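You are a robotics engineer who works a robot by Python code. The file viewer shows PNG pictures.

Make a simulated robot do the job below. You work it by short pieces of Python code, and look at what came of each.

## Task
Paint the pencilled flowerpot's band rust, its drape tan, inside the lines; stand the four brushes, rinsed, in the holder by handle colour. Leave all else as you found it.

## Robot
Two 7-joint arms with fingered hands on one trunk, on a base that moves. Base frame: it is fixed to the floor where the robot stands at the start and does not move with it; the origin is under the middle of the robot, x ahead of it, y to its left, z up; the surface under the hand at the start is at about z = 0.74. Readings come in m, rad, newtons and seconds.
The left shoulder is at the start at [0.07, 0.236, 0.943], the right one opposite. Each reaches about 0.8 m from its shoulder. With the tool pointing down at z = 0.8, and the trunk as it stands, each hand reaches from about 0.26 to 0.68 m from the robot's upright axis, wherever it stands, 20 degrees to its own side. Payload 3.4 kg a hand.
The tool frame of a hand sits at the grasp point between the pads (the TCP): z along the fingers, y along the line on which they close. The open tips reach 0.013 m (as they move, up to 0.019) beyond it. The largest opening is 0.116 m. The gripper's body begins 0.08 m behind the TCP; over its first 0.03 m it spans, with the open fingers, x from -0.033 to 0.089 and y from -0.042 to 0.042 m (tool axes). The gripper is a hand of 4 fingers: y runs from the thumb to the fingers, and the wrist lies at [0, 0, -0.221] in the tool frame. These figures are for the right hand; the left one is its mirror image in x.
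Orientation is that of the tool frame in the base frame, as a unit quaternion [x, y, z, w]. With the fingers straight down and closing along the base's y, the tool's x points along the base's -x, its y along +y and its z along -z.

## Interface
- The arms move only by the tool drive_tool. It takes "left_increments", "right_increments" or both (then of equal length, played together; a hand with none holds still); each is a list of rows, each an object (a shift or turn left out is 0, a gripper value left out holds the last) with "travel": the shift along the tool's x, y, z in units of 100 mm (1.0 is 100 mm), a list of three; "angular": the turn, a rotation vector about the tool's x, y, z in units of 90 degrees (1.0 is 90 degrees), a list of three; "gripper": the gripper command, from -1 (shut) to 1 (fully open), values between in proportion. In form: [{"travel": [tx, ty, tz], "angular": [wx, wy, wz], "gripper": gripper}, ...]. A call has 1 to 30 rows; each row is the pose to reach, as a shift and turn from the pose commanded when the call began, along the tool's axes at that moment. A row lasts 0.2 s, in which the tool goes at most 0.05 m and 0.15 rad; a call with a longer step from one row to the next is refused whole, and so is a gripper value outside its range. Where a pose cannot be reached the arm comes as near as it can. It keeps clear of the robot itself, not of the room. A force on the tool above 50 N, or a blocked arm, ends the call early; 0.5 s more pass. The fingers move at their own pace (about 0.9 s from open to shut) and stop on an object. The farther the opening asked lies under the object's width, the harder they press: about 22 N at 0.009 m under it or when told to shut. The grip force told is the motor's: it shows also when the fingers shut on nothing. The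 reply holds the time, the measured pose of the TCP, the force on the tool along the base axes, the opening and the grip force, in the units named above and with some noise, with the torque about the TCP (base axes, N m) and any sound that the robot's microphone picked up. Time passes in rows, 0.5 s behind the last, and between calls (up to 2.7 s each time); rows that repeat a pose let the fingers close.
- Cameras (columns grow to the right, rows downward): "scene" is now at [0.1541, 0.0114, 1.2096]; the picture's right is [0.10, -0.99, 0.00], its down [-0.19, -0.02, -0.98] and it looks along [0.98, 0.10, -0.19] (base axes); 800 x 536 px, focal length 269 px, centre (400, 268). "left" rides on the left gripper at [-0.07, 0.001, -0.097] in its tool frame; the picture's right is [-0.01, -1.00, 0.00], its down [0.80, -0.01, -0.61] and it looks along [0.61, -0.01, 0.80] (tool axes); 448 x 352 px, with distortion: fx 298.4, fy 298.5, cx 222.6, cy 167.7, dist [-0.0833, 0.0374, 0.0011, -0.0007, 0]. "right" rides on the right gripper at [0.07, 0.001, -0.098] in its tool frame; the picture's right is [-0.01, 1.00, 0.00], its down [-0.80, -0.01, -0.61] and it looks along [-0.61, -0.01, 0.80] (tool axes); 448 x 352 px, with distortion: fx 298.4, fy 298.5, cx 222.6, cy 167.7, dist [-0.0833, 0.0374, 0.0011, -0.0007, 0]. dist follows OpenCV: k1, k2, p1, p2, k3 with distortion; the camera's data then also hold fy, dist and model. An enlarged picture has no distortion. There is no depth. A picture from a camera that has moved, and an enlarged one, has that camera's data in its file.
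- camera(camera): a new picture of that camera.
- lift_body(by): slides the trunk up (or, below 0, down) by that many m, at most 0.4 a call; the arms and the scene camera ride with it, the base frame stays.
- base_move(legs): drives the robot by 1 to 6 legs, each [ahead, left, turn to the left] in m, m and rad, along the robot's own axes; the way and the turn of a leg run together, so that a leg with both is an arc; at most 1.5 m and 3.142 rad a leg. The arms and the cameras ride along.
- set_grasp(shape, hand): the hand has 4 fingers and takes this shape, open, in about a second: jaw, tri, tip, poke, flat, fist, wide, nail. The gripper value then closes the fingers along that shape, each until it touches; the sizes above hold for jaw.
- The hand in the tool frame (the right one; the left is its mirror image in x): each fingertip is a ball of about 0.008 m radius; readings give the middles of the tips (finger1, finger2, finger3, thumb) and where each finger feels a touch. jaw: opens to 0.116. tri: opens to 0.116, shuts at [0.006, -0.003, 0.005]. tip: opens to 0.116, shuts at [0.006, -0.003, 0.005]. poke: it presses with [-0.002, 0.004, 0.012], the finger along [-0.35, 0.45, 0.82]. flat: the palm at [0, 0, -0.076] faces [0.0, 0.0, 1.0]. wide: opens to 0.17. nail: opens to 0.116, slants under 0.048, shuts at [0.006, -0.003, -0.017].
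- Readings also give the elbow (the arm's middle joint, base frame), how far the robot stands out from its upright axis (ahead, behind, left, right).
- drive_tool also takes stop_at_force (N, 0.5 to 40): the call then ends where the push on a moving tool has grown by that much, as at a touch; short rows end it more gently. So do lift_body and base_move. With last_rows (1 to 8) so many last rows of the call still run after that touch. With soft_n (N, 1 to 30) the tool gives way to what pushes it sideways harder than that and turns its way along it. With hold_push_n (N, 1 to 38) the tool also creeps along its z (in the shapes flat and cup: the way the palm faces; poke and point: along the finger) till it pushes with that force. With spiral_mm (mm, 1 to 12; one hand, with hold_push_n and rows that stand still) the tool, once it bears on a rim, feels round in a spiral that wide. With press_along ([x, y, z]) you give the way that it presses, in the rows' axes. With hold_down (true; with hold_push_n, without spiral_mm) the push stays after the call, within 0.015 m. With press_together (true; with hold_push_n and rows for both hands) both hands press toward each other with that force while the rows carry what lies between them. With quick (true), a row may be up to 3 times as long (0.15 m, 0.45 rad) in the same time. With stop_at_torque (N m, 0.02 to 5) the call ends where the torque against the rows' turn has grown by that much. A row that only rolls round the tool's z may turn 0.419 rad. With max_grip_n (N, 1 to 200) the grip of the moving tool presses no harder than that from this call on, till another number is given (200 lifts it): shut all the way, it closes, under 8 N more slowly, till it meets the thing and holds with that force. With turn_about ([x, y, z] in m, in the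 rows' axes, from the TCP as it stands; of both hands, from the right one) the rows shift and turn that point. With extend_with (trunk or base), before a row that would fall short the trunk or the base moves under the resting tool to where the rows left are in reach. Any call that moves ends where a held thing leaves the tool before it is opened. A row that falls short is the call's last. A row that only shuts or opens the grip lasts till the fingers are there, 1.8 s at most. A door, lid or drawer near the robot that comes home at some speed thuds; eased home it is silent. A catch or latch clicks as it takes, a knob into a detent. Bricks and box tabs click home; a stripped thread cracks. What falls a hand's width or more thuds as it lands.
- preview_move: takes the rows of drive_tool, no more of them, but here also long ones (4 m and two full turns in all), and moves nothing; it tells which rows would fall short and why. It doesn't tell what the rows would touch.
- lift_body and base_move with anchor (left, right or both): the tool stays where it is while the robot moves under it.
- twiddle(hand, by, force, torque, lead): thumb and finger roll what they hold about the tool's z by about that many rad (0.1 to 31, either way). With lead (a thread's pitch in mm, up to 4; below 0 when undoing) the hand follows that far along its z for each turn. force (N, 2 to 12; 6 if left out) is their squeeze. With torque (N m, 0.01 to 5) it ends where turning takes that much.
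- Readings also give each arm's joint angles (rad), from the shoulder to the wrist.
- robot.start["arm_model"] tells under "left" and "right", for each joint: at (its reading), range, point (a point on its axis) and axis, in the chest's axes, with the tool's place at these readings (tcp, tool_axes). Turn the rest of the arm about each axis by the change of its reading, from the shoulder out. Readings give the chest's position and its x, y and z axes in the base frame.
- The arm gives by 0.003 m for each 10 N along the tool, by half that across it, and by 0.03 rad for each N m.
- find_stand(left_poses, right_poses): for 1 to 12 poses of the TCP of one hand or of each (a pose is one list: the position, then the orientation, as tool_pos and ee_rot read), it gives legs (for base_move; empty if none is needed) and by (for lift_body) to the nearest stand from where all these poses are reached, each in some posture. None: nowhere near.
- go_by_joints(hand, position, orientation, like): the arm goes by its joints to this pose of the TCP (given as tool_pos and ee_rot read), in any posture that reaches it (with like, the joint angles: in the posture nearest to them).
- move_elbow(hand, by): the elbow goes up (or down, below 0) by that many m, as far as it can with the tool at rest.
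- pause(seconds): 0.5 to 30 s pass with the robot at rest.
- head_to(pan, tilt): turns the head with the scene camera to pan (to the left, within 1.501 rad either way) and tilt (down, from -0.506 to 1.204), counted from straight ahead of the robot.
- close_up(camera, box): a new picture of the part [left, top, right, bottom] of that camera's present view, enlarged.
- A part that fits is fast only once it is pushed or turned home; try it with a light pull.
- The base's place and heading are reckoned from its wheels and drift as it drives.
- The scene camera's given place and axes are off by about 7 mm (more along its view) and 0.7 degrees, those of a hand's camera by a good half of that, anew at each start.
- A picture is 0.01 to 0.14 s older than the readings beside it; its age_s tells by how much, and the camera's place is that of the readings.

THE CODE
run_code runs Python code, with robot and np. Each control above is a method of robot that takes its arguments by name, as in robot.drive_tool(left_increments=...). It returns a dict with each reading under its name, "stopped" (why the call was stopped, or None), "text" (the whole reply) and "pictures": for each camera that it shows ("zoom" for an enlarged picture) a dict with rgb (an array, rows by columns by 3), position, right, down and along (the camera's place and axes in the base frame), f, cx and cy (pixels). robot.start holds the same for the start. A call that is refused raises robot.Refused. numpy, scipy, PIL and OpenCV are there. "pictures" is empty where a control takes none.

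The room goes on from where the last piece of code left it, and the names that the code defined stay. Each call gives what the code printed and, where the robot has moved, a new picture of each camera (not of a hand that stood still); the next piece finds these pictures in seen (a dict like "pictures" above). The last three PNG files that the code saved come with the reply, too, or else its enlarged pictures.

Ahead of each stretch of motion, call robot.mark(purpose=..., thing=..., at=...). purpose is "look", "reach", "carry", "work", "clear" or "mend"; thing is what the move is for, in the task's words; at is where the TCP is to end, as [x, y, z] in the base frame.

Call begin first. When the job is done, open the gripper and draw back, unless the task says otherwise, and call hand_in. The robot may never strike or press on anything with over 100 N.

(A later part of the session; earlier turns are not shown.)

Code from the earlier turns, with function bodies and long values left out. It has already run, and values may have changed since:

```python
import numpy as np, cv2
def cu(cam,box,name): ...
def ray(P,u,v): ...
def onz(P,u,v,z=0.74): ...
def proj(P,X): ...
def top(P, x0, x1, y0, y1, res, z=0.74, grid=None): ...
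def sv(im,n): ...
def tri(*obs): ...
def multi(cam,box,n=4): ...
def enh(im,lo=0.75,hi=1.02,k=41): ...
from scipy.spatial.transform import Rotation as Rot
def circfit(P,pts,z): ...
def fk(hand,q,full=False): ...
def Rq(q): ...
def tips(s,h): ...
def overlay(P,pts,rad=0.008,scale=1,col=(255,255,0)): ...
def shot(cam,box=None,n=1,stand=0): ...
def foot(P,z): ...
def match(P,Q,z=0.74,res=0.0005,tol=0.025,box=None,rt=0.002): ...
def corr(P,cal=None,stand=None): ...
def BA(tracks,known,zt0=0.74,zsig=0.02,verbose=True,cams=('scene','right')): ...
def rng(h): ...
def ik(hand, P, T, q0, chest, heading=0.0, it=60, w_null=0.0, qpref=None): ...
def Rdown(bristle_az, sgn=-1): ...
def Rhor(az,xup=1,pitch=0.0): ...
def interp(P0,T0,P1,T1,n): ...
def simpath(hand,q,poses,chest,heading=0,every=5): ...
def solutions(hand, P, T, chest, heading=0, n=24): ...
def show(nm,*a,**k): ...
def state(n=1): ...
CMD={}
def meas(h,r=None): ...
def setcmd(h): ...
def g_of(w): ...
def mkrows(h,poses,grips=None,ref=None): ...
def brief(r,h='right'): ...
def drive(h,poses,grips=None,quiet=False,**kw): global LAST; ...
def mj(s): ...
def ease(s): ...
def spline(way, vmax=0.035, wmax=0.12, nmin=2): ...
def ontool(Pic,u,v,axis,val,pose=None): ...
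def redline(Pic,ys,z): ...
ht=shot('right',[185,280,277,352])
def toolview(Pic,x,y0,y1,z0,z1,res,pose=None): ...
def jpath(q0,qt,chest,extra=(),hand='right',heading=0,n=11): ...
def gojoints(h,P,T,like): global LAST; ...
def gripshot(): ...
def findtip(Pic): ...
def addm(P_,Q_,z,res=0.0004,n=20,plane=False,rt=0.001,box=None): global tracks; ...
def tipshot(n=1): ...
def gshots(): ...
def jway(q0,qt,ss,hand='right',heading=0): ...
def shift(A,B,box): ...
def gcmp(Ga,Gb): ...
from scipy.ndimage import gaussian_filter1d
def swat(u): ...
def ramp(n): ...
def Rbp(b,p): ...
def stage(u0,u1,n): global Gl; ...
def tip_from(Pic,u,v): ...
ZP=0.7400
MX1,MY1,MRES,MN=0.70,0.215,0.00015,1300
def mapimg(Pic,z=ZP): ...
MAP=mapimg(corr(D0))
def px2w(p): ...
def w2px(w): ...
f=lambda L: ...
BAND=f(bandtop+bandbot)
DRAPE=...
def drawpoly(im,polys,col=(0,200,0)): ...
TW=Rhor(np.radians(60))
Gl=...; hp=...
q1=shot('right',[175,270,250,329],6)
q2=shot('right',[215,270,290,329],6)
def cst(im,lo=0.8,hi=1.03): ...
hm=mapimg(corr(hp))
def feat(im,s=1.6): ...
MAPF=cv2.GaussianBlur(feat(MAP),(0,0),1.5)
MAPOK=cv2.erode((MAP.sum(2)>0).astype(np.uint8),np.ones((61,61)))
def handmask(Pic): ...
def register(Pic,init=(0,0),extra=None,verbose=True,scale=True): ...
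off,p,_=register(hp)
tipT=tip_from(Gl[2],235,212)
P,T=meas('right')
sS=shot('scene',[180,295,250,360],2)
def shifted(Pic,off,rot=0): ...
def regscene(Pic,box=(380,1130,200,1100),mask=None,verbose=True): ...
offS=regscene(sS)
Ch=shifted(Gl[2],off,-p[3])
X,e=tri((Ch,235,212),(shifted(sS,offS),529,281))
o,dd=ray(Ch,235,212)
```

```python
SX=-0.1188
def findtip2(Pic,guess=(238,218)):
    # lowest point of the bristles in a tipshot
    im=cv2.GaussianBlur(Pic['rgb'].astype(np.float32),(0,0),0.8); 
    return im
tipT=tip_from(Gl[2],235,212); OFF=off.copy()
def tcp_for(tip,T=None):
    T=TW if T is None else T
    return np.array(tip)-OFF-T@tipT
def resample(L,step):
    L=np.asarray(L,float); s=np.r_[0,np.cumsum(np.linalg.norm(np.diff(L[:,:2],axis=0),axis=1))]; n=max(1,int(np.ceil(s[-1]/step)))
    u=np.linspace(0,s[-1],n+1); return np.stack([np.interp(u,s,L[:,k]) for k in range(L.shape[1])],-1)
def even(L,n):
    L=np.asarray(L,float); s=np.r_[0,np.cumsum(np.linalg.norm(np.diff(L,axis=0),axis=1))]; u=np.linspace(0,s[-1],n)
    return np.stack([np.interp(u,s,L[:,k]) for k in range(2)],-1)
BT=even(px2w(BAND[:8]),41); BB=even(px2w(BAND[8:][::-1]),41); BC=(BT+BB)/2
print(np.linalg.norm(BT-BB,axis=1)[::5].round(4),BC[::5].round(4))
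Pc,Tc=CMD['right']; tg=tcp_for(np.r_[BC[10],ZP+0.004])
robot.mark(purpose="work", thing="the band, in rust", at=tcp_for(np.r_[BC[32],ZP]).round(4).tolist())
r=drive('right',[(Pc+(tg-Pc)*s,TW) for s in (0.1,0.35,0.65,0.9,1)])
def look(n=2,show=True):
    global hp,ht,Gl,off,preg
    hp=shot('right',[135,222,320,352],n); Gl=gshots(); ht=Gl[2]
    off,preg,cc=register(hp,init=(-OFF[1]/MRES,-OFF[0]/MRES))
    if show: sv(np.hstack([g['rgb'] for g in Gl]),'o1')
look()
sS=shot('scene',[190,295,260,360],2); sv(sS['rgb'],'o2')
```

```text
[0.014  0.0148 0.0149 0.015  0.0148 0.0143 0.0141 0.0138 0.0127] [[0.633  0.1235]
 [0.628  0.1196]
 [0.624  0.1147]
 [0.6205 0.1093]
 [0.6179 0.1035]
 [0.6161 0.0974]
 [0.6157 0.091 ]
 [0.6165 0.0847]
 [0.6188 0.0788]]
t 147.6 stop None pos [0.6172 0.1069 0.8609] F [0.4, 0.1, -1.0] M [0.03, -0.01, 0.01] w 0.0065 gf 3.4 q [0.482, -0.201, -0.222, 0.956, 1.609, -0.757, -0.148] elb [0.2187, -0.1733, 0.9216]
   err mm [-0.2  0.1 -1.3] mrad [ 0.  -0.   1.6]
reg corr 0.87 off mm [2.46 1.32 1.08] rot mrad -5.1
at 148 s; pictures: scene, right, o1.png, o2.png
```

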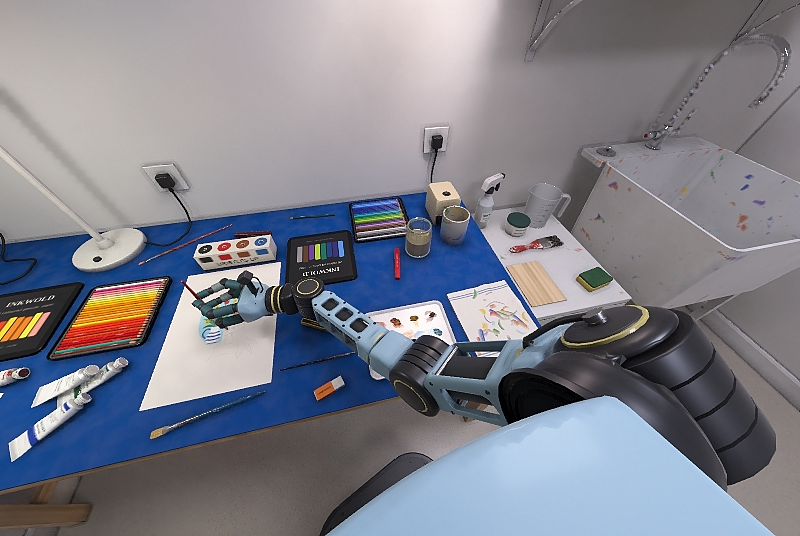

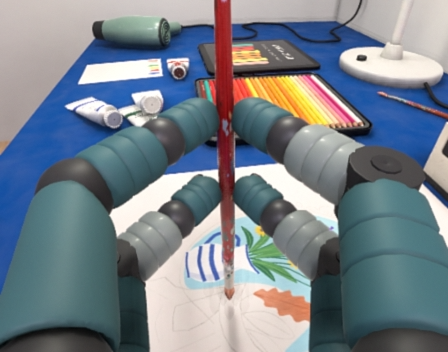

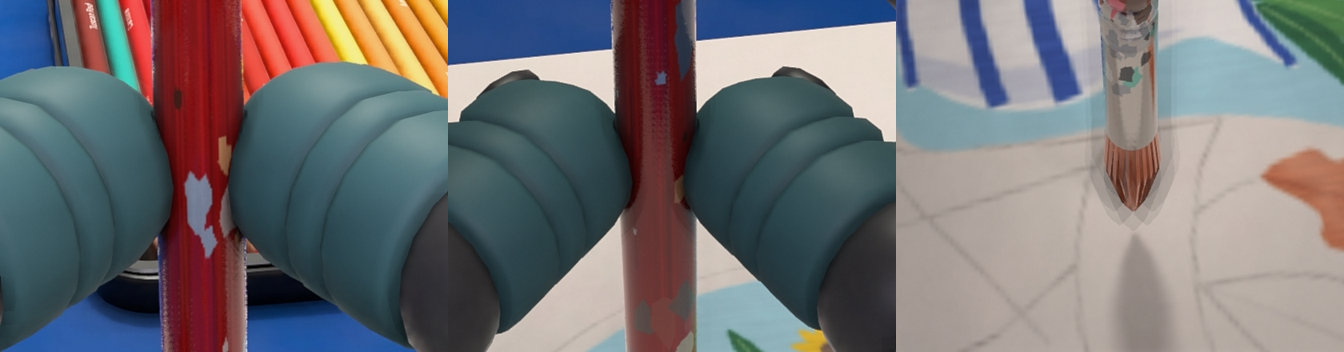

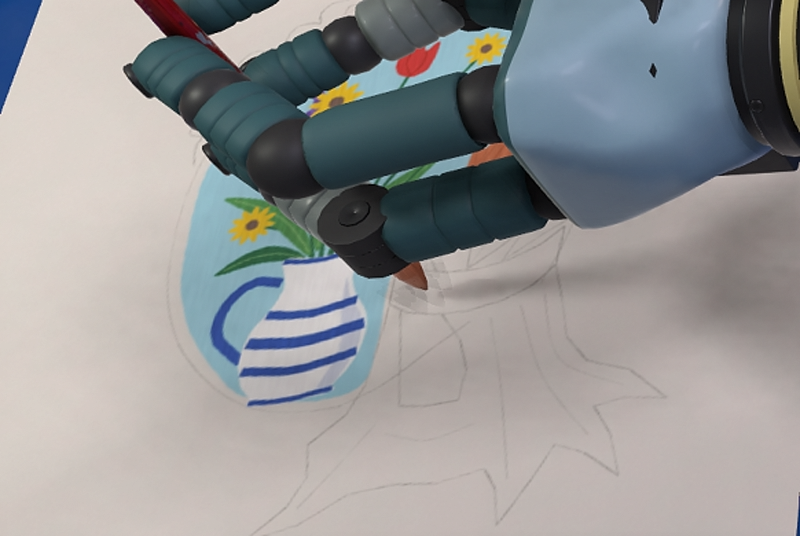

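```python
OFF=np.array([0.00248,0.00128,0.0008]); tipT=tip_from(ht,236,211); print(tipT)
Pm,_=meas('right'); Pc,_=CMD['right']; BIAS=Pm-Pc
L=resample(BC[10:27],0.002); n=len(L); hs=np.linspace(0.002,-0.0012,n)
path=[(tcp_for(np.r_[L[i],ZP+hs[i]])-BIAS*[0,0,1],TW) for i in range(n)]
r=drive('right',path)
look()
sS=shot('scene',[200,300,260,350],2); sv(sS['rgb'],'o2')
sv(drawpoly(mapimg(shifted(hp,off,-preg[3])),[BAND,DRAPE])[350:750,500:1000],'o3')
```

```text
[-0.1188      0.00018876  0.00716014]
t 150.3 stop None pos [0.6098 0.0894 0.8565] F [0.1, 0.6, 1.3] M [-0.02, 0.0, 0.02] w 0.0054 gf 3.5 q [0.438, -0.141, -0.255, 1.031, 1.639, -0.761, -0.119] elb [0.2067, -0.1901, 0.9119]
   err mm [ 0.   0.7 -1.6] mrad [ 0.  -0.   1.6]
reg corr 0.85 off mm [2.93 2.43 2.36] rot mrad -4.2
at 150 s; pictures: scene, right, o1.png, o2.png, o3.png
```

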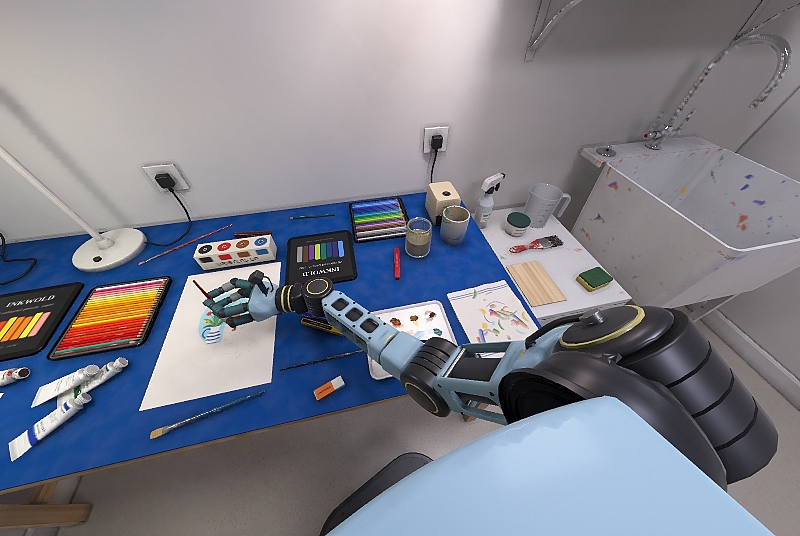

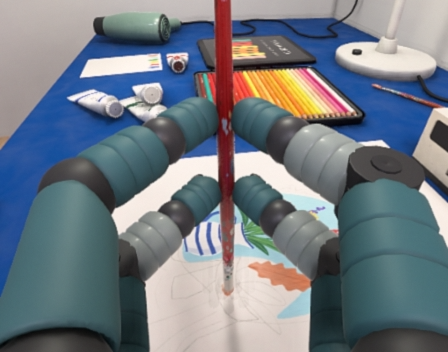

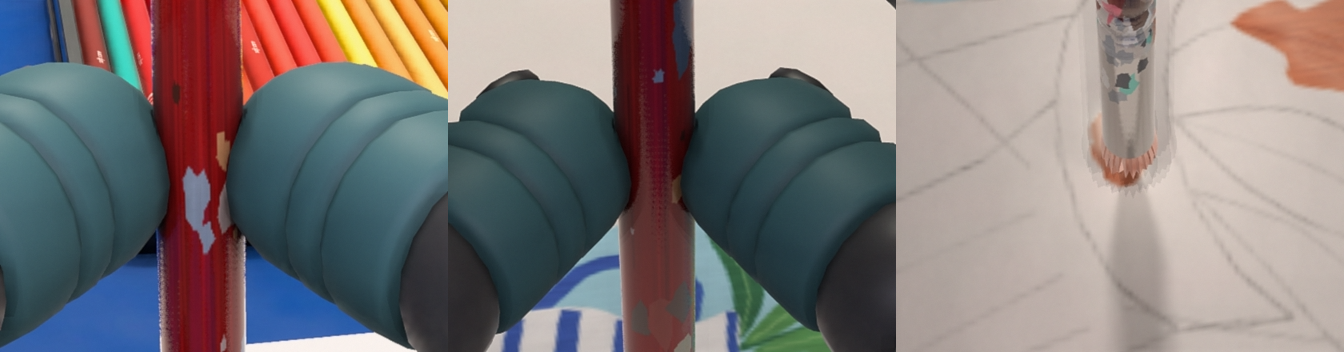

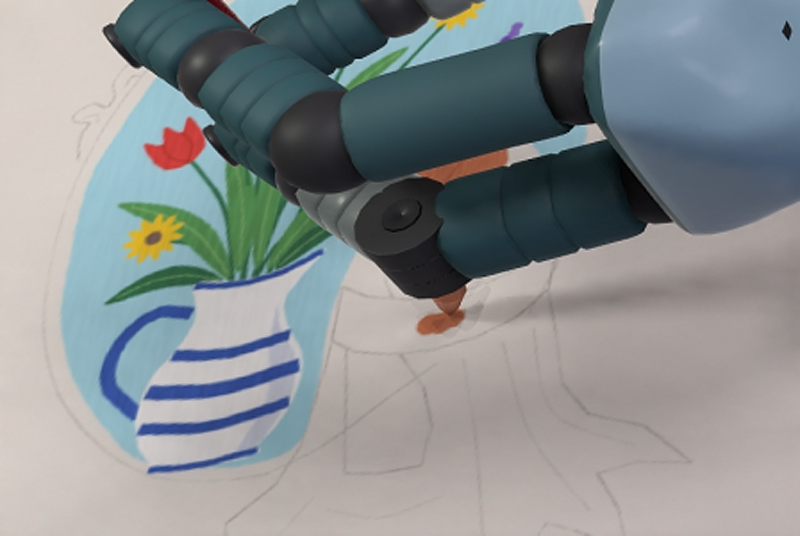

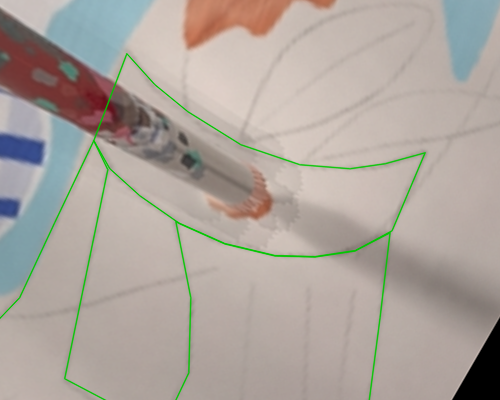

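```python
sZ=shot('scene',[215,315,255,342],4); sv(sZ['rgb'],'o1')
offS=regscene(sS)
im=drawpoly(mapimg(shifted(sS,offS)),[BAND,DRAPE])
for q_ in L: cv2.circle(im,tuple(np.round(w2px(q_)).astype(int)),2,(0,0,255),-1)
sv(cv2.resize(im[380:700,550:980],None,fx=2,fy=2,interpolation=cv2.INTER_CUBIC),'o2')
hz=shot('right',[195,260,262,312],3); sv(cv2.resize(hz['rgb'],None,fx=2,fy=2,interpolation=cv2.INTER_CUBIC),'o3')
print(onz(shifted(sS,offS),452,315,ZP),L[-1],hs.round(4))
```

```text
scene reg corr 0.88 [0.16 0.03 0.  ]
[0.61808348 0.1016532  0.74      ] [0.61597514 0.09610825] [ 0.002   0.0017  0.0014  0.0011  0.0008  0.0005  0.0003 -0.     -0.0003
 -0.0006 -0.0009 -0.0012]
at 150 s; pictures: o1.png, o2.png, o3.png
```

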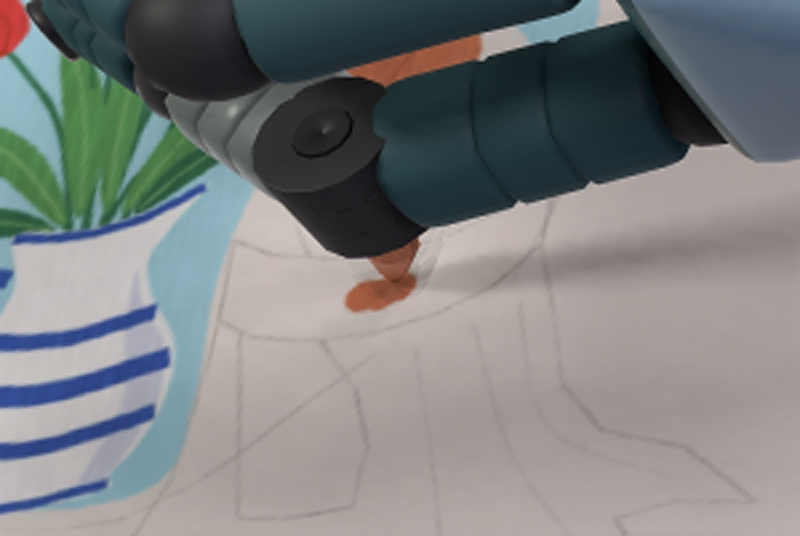

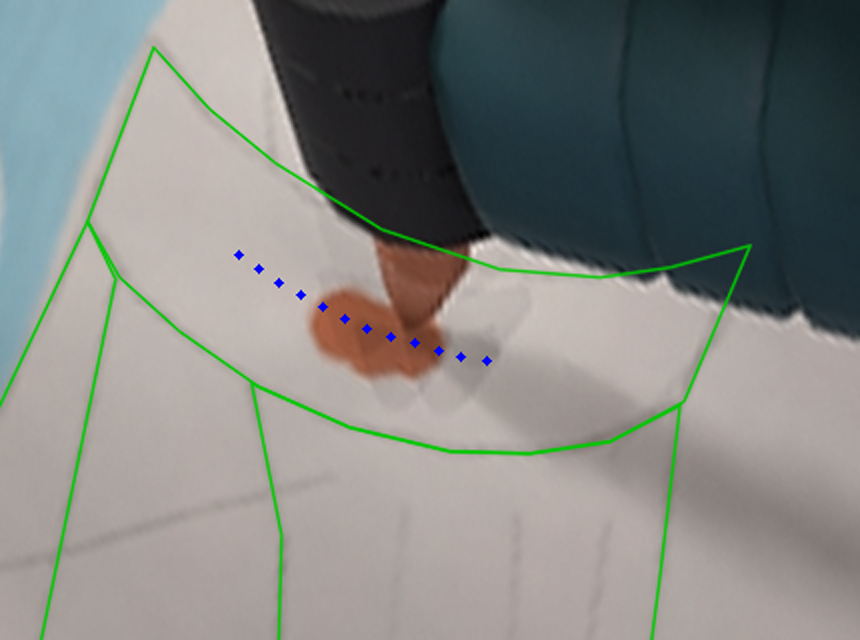

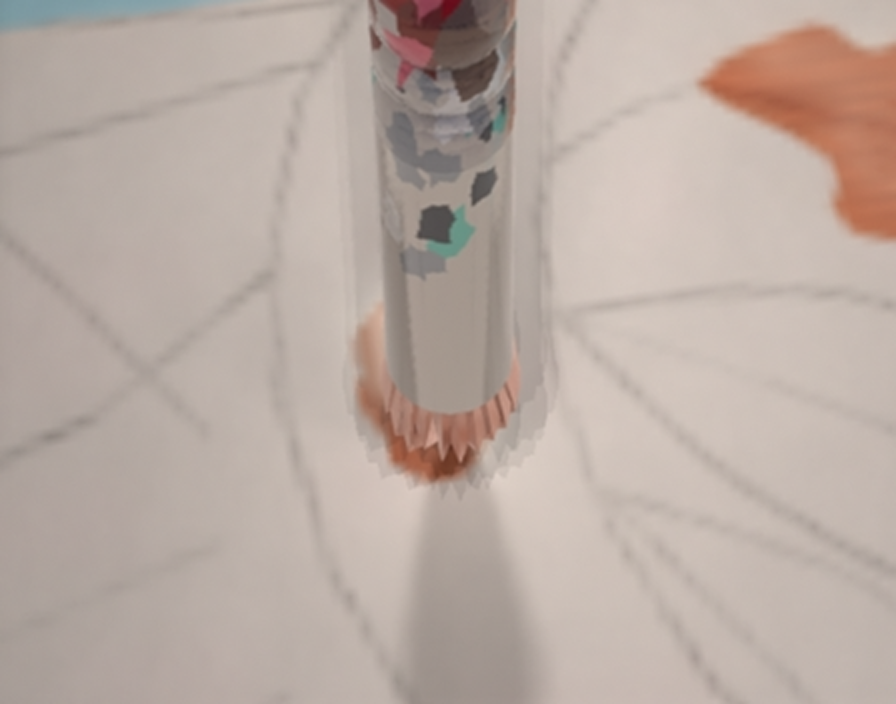

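```python
RB=0.0029; H0=0.0006; DEP=0.0012; RHO=0.005
ZB=0.0013   # command above target for the arm's sag here
def tcp_tip(p,h): return tcp_for(np.r_[p[:2],ZP+H0+h+ZB])
def ferrule(c,rho=RHO):
    c=resample(c,0.0005); s=np.r_[0,np.cumsum(np.linalg.norm(np.diff(c,axis=0),axis=1))]
    t=np.gradient(gaussian_filter1d(c,4,axis=0,mode='nearest'),axis=0); t/=np.linalg.norm(t,axis=1)[:,None]+1e-12
    r=np.minimum(rho,s[-1]-s); f=c+t*r[:,None]
    f=np.vstack([c[:1],f]); k=np.r_[True,np.linalg.norm(np.diff(f,axis=0),axis=1)>1e-5]
    return f[k],t[0]
def stroke(c,step=0.0028,land=True,dep=None,up=0.004):
    dep=DEP if dep is None else dep
    f,t0=ferrule(np.asarray(c,float)); f=resample(f,step); s=np.r_[0,np.cumsum(np.linalg.norm(np.diff(f,axis=0),axis=1))]
    out=[]
    if land:
        out+=[(f[0]-t0*0.004,0.002),(f[0]-t0*0.002,0.0008)]
        out+=[(p,-min(dep,x*0.2)) for p,x in zip(f,s)]
    else: out+=[(p,-dep) for p in f[1:]]
    out+=[(f[-1],-dep*0.4),(f[-1],0.0008),(f[-1],up)]
    return out
def hop(a,b,h=0.004,step=0.012):
    n=int(np.ceil(np.linalg.norm(b-a)/step))
    return [(a+(b-a)*ease(i/n),h) for i in range(1,n+1)] if n>0 else []
def chain(strokes,start=None,**k):
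    out=[]
    for c in strokes:
        s=stroke(c,**k); last=out[-1][0] if out else start
        if last is not None: out+=hop(last,s[0][0])
        out+=s
    return out
def play(seq,quiet=True):
    for i in range(0,len(seq),30):
        r=drive('right',[(tcp_tip(p,h),TW) for p,h in seq[i:i+30]],quiet=quiet and i+30<len(seq))
        if r['stopped']: print('STOPPED',r['stopped']); return False
    return True
def trim(L,a,b):
    L=resample(L,0.0002); s=np.r_[0,np.cumsum(np.linalg.norm(np.diff(L,axis=0),axis=1))]; return L[(s>=a)&(s<=s[-1]-b)]
seq=[(p,-0.0012) for p in resample(trim(BC[26:],0,0.0036),0.0025)[1:]]; e=seq[-1][0]; seq+=[(e,-0.0005),(e,0.0008),(e,0.004)]
seq+=chain([trim(BC[:23][::-1],0,0.0036)],start=e)
print(len(seq))
play(seq)
look()
sS=shot('scene',[200,300,260,350],2); sv(sS['rgb'],'o2')
sv(cv2.resize(drawpoly(mapimg(shifted(hp,off,-preg[3])),[BAND,DRAPE])[350:700,550:1000],None,fx=2,fy=2),'o3')
```

```text
26
t 155.9 stop None pos [0.6227 0.1159 0.8636] F [0.4, 0.1, -0.8] M [0.02, 0.05, -0.02] w 0.005 gf 2.6 q [0.524, -0.206, -0.241, 0.902, 1.642, -0.737, -0.169] elb [0.2258, -0.1723, 0.9268]
   err mm [-1.   2.  -0.3] mrad [-1.9  0.5 -0.3]
reg corr 0.87 off mm [3.63 1.81 1.56] rot mrad -5.0
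at 156 s; pictures: scene, right, o1.png, o2.png, o3.png
```

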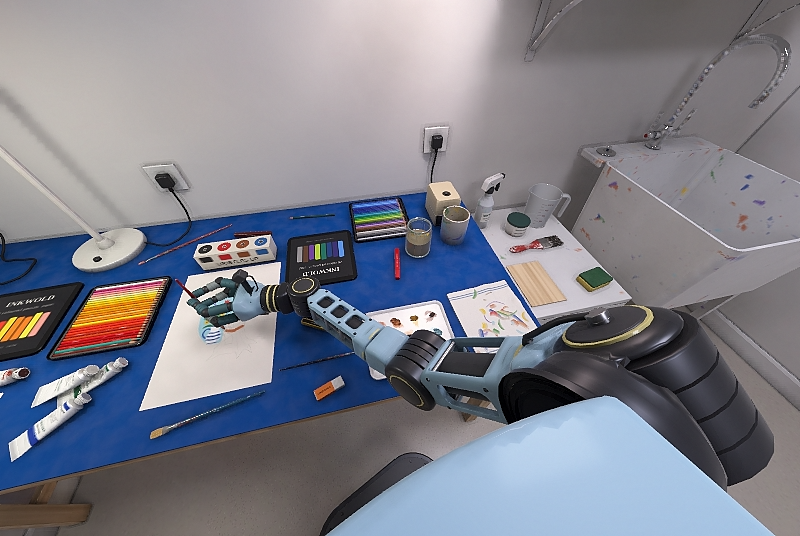

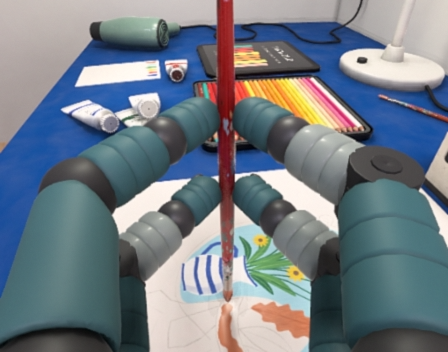

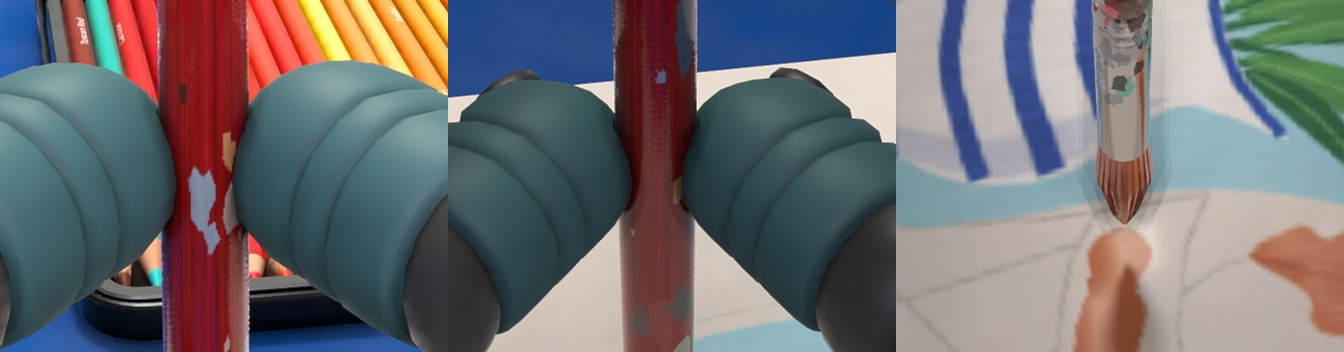

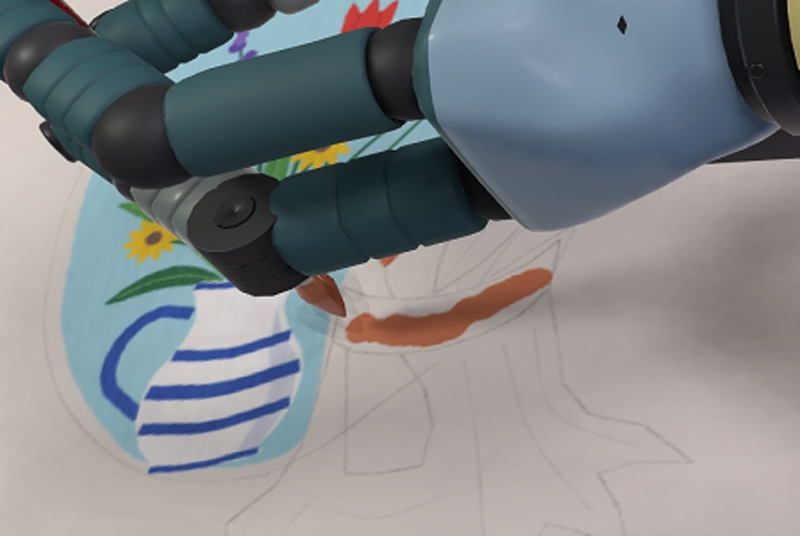

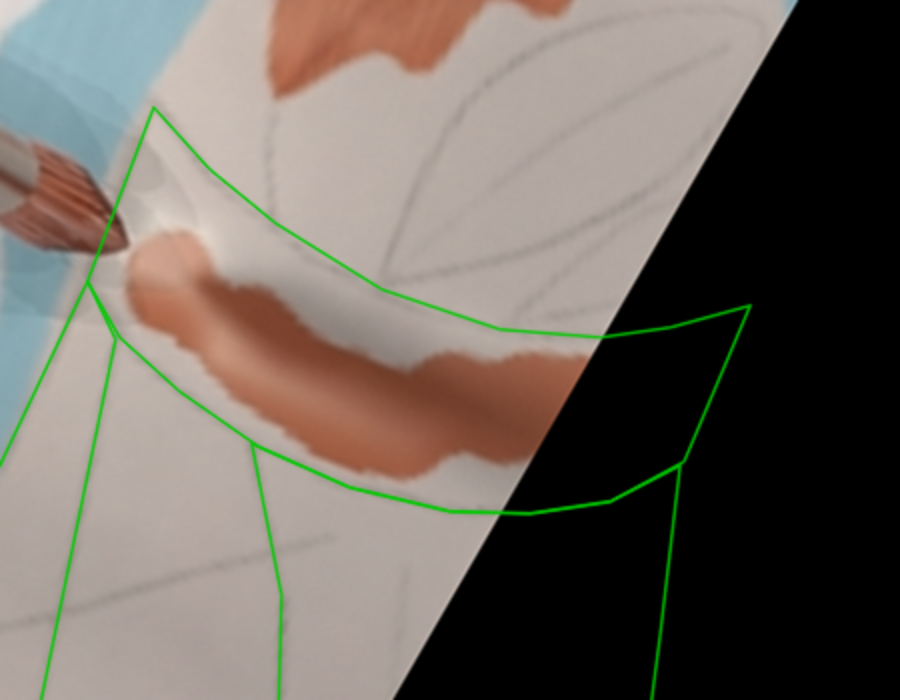

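```python
import inspect
look()
im=mapimg(shifted(hp,off,-preg[3]))
ps=shot('scene',[170,280,280,390],3)
so=regscene(ps); im2=mapimg(shifted(ps,so))
a=drawpoly(im,[BAND,DRAPE]); b=drawpoly(im2,[BAND,DRAPE]); c=drawpoly(MAP,[BAND,DRAPE])
print(im.shape, BAND.min(0),BAND.max(0),DRAPE.min(0),DRAPE.max(0))
sv(np.hstack([a[250:1150,200:1100],b[250:1150,200:1100]]),'m1'); sv(c,'m2')
print(BT[::5],BB[::5],np.linalg.norm(BT-BB,axis=1)[::5])
```

```text
reg corr 0.87 off mm [3.63 1.81 1.55] rot mrad -5.1
scene reg corr 0.90 [0.01 0.09 0.  ]
(1300, 1300, 3) [593.2813155  403.17907979] [924.64843522 606.28755753] [265.80567936 490.19649767] [ 994.57787106 1109.45271615]
[[0.63952314 0.12104835]
 [0.63484624 0.11681516]
 [0.63085201 0.11193203]
 [0.62751248 0.10658032]
 [0.62484036 0.10091157]
 [0.62284995 0.09492969]
 [0.62234567 0.08864125]
 [0.62299715 0.08238836]
 [0.62465728 0.07630273]] [[0.62647053 0.1260078 ]
 [0.62117982 0.12239623]
 [0.61704841 0.11743371]
 [0.61353656 0.11202381]
 [0.61095295 0.10609902]
 [0.60944314 0.09981014]
 [0.60907065 0.09337208]
 [0.60993301 0.08696986]
 [0.61295507 0.08126179]] [0.01396305 0.01476209 0.01485961 0.0149986  0.01482464 0.01426749
 0.0140928  0.0138442  0.0127096 ]
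at 156 s; pictures: o1.png, m1.png, m2.png
```

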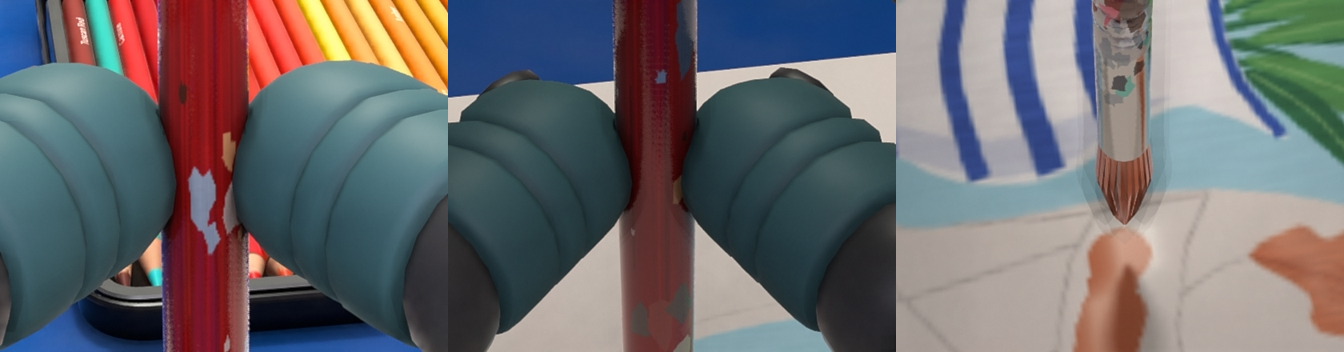

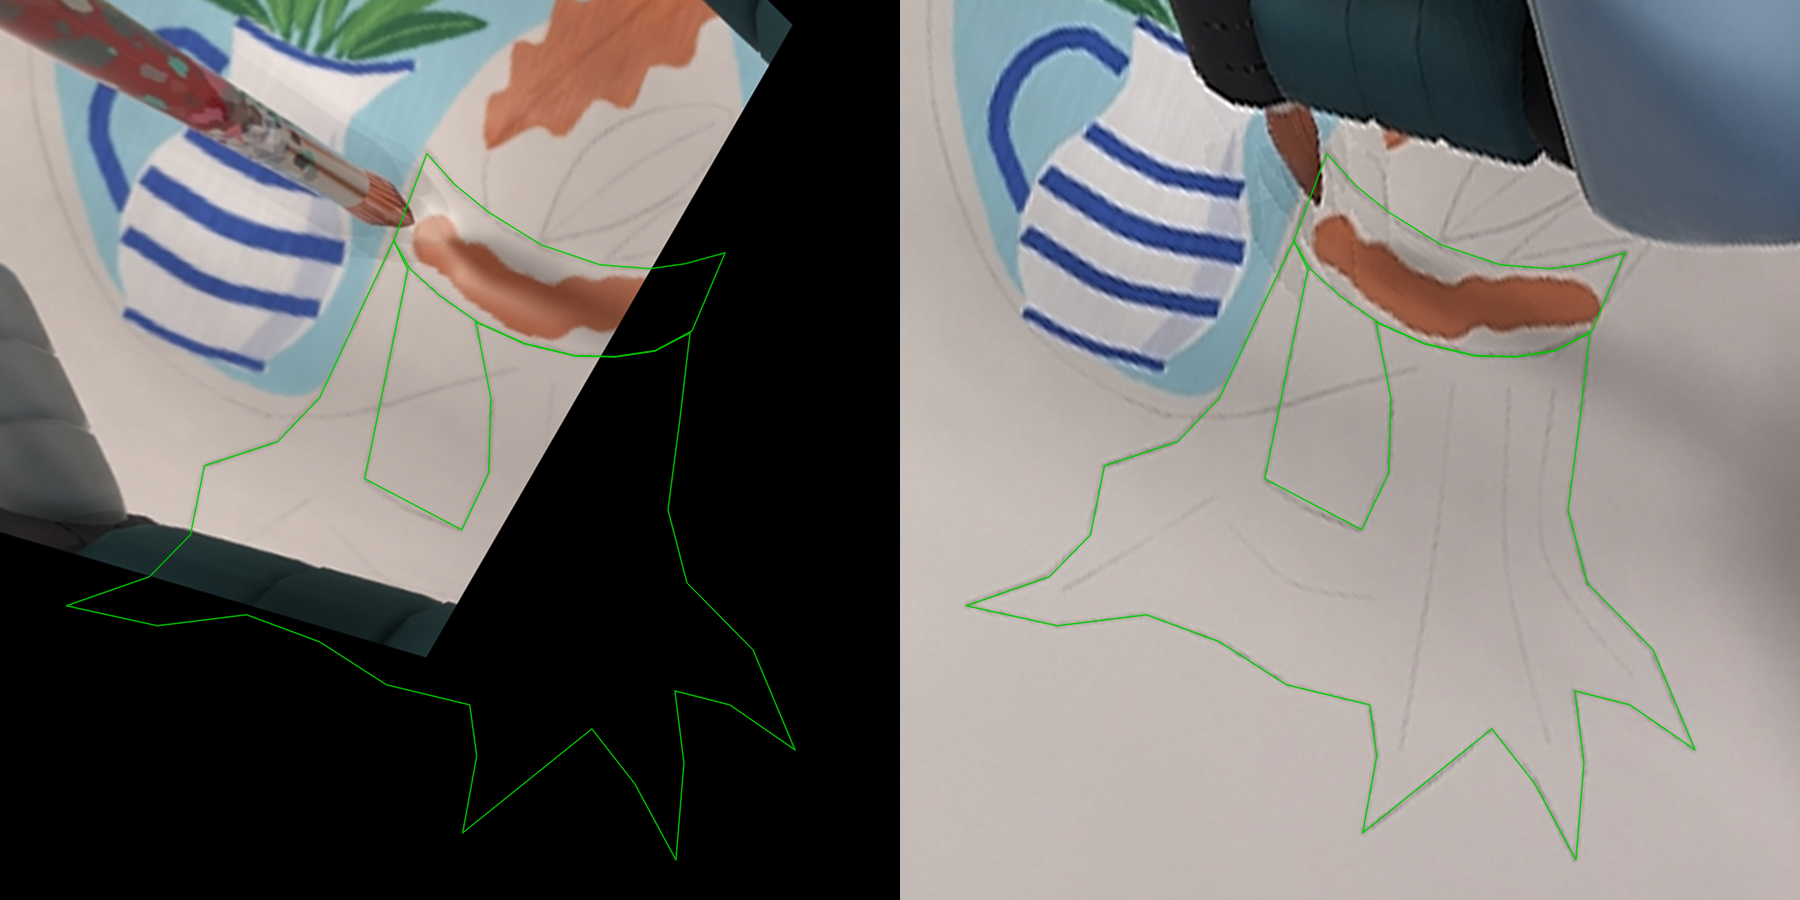

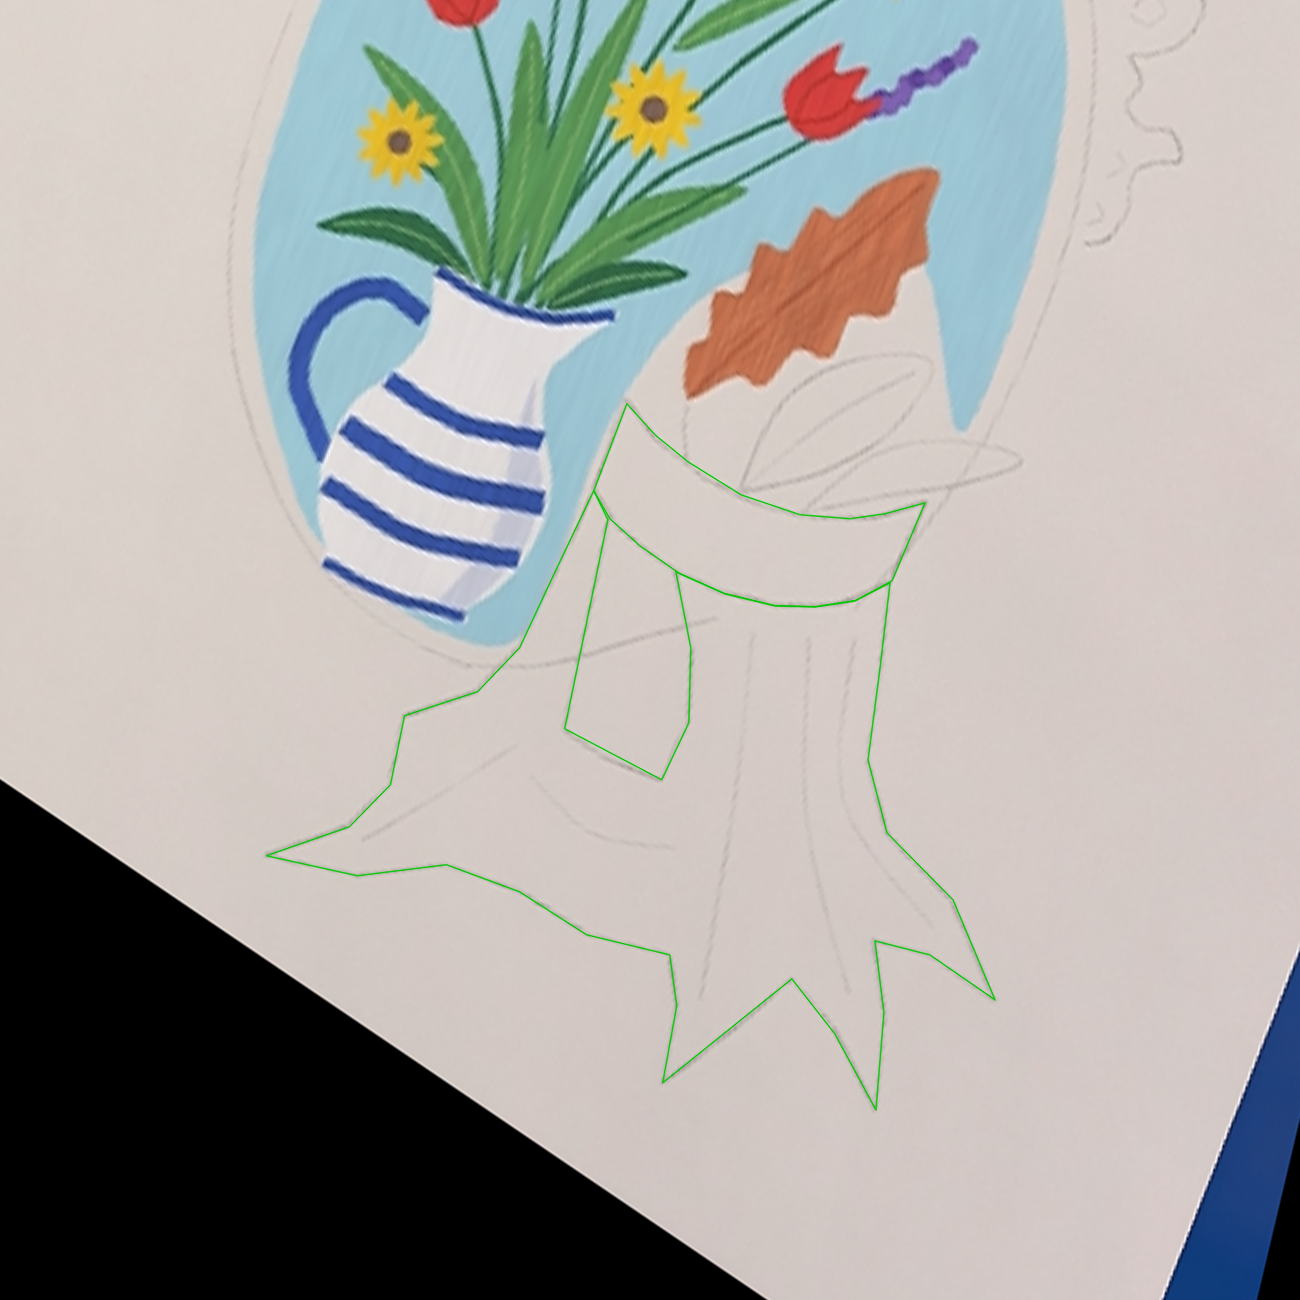

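```python
TPL=ht['rgb'][30:150,206:246].astype(np.float32); TPL0=np.array([206.,30.]); TIP0=np.array([226.,224.])
def tippx(Pic):
    r=cv2.matchTemplate(Pic['rgb'].astype(np.float32),TPL,cv2.TM_CCOEFF_NORMED); _,mx,_,(x,y)=cv2.minMaxLoc(r)
    return TIP0+1.08*(np.array([x,y])-TPL0),mx
def foot(h):
    uv,mx=tippx(ht); C=shifted(ht,off,-preg[3])
    d=np.array(C['along'])+(uv[0]-C['cx'])/C['f']*np.array(C['right'])+(uv[1]-C['cy'])/C['f']*np.array(C['down'])
    p=np.array(C['position']); return (p+d*(ZP+h-p[2])/d[2])[:2],uv,mx
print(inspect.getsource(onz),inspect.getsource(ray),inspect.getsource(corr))
tcmd=CMD['right'][0]+OFF+TW@tipT
print('cmd tip',tcmd,'foot',foot(0.0046))
Pm,Tm=meas('right'); print('meas tip',Pm+OFF+Tm@tipT, tip_from(ht,*TIP0))
```

```text
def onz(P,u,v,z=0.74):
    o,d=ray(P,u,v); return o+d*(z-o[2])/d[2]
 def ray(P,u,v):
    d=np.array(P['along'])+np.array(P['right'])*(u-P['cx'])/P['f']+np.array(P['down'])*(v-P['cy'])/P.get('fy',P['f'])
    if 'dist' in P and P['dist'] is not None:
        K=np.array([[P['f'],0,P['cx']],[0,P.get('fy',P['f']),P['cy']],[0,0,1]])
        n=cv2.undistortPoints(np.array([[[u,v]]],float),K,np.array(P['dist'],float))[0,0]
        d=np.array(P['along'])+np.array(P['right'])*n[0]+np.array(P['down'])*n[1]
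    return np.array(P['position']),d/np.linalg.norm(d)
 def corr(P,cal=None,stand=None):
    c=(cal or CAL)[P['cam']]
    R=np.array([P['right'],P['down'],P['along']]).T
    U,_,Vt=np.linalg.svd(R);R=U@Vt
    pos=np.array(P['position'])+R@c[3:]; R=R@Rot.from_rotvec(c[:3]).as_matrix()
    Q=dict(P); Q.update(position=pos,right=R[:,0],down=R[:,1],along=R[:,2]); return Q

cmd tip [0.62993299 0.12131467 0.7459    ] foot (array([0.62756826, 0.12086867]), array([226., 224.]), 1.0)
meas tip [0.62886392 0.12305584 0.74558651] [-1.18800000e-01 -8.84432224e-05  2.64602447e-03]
at 156 s; pictures: none, as the robot has not moved
```

```python
def offs(L,d):
    L=np.asarray(L,float); t=np.gradient(gaussian_filter1d(L,1.5,axis=0,mode='nearest'),axis=0); t/=np.linalg.norm(t,axis=1)[:,None]
    n=np.c_[-t[:,1],t[:,0]]; return L+n*np.reshape(d,(-1,1))
def cmdtip(): return CMD['right'][0]+OFF+TW@tipT
def check(h,apply=0.0,show=True):
    global OFF
    look(show=show); f,uv,mx=foot(h); e=f-cmdtip()[:2]
    print('foot err mm',(e*1000).round(2),'tip px',uv.round(1),'match %.2f'%mx)
    OFF=OFF+np.r_[e*apply,0]; return e
def view(name='m1',box=(330,700,500,1000),sc=2,sbox=[200,300,260,350],polys=None):
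    polys=polys or [BAND,DRAPE]
    a=mapimg(shifted(hp,off,-preg[3])); ps=shot('scene',sbox,3); b=mapimg(shifted(ps,SOFF))
    out=[]
    for im in (a,b):
        c=cv2.resize(im[box[0]:box[1],box[2]:box[3]],None,fx=sc,fy=sc,interpolation=cv2.INTER_CUBIC)
        out.append(drawpoly(c,[(p-[box[2],box[0]]+0.5)*sc-0.5 for p in polys]))
    sv(np.hstack(out),name); return b
SOFF=so
f,_,_=foot(0.0046); OFF=OFF+np.r_[f-cmdtip()[:2],0]
TL=offs(BT,-0.0040); 
if np.linalg.norm(TL[20]-BB[20])>np.linalg.norm(BT[20]-BB[20]): TL=offs(BT,0.0040)
TL=trim(TL,0.0038,0.0038); print(TL[0],TL[-1],len(TL))
seqT=chain([TL],start=cmdtip()[:2],dep=0.0007)
for i,(p,h) in enumerate(seqT): print(i,p.round(4),round(h,4))
robot.mark(purpose='work',thing="flowerpot's band (top edge, rust)",at=tcp_tip(TL[-1],0.004).tolist())
play(seqT[:3]); check(0.0014)
```

```text
[0.63388068 0.12134025] [0.61974411 0.07909282] 236
0 [0.6368 0.1241] 0.004
1 [0.6368 0.1241] 0.002
2 [0.6353 0.1227] 0.0008
3 [0.6339 0.1213] -0.0
4 [0.6319 0.1194] -0.0006
5 [0.6299 0.1174] -0.0007
6 [0.6281 0.1153] -0.0007
7 [0.6265 0.113 ] -0.0007
8 [0.625  0.1107] -0.0007
9 [0.6237 0.1082] -0.0007
10 [0.6223 0.1058] -0.0007
11 [0.621  0.1033] -0.0007
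12 [0.6201 0.1007] -0.0007
13 [0.6195 0.0979] -0.0007
14 [0.6187 0.0952] -0.0007
15 [0.6181 0.0925] -0.0007
16 [0.6181 0.0897] -0.0007
17 [0.6182 0.0869] -0.0007
18 [0.6182 0.0842] -0.0007
19 [0.6188 0.0814] -0.0007
20 [0.6197 0.0791] -0.0007
21 [0.6197 0.0791] -0.0003
22 [0.6197 0.0791] 0.0008
23 [0.6197 0.0791] 0.004
t 156.8 stop None pos [0.6316 0.1159 0.86  ] F [-0.6, 0.4, 0.3] M [0.01, -0.03, 0.02] w 0.005 gf 3.0 q [0.572, -0.225, -0.211, 0.808, 1.67, -0.75, -0.232] elb [0.2382, -0.1693, 0.9361]
   err mm [ 0.1  0.1 -0.7] mrad [-2.4 -1.4  1.6]
reg corr 0.87 off mm [3.23 1.99 0.66] rot mrad -4.9
foot err mm [ 0.24 -0.48] tip px [226. 224.] match 0.81
at 157 s; pictures: scene, right, o1.png
```

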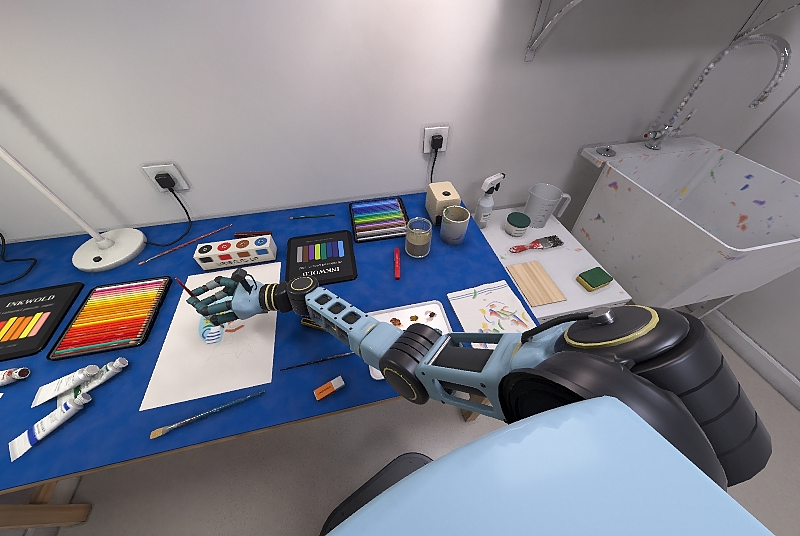

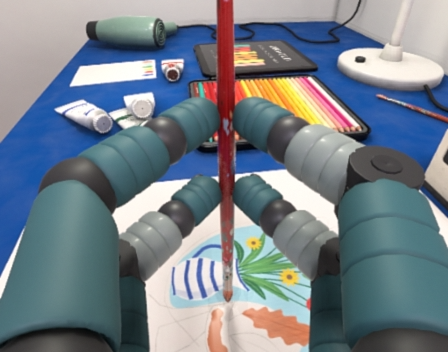

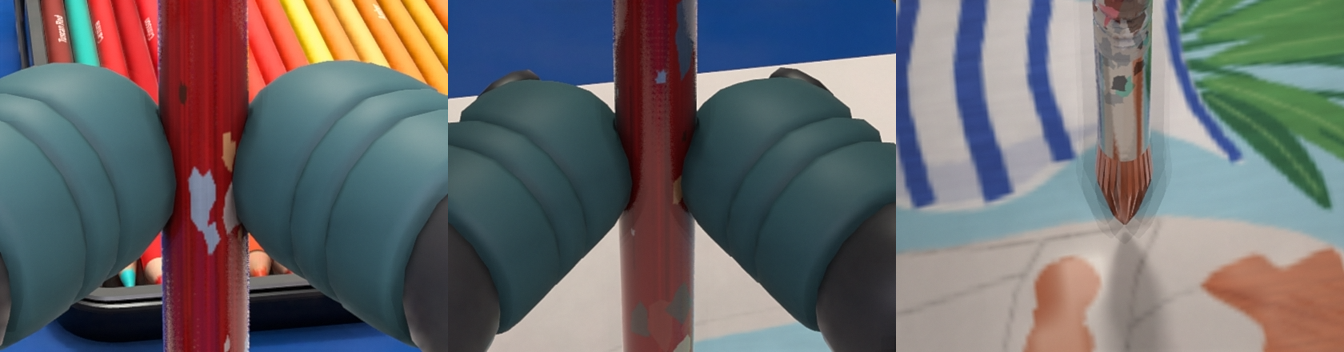

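```python
play(seqT[3:10]); check(-0.0001); b=view()
```

```text
t 158.6 stop None pos [0.6193 0.1003 0.8569] F [0.3, 0.0, 0.7] M [0.03, 0.0, 0.02] w 0.005 gf 3.2 q [0.492, -0.182, -0.234, 0.942, 1.641, -0.757, -0.162] elb [0.2203, -0.1797, 0.9218]
   err mm [-0.5 -0.9 -2.3] mrad [-3.9  1.   1.6]
reg corr 0.83 off mm [3.44 1.74 1.37] rot mrad -4.7
foot err mm [-0.2  -0.36] tip px [226.  219.7] match 0.77
at 159 s; pictures: scene, right, o1.png, m1.png
```

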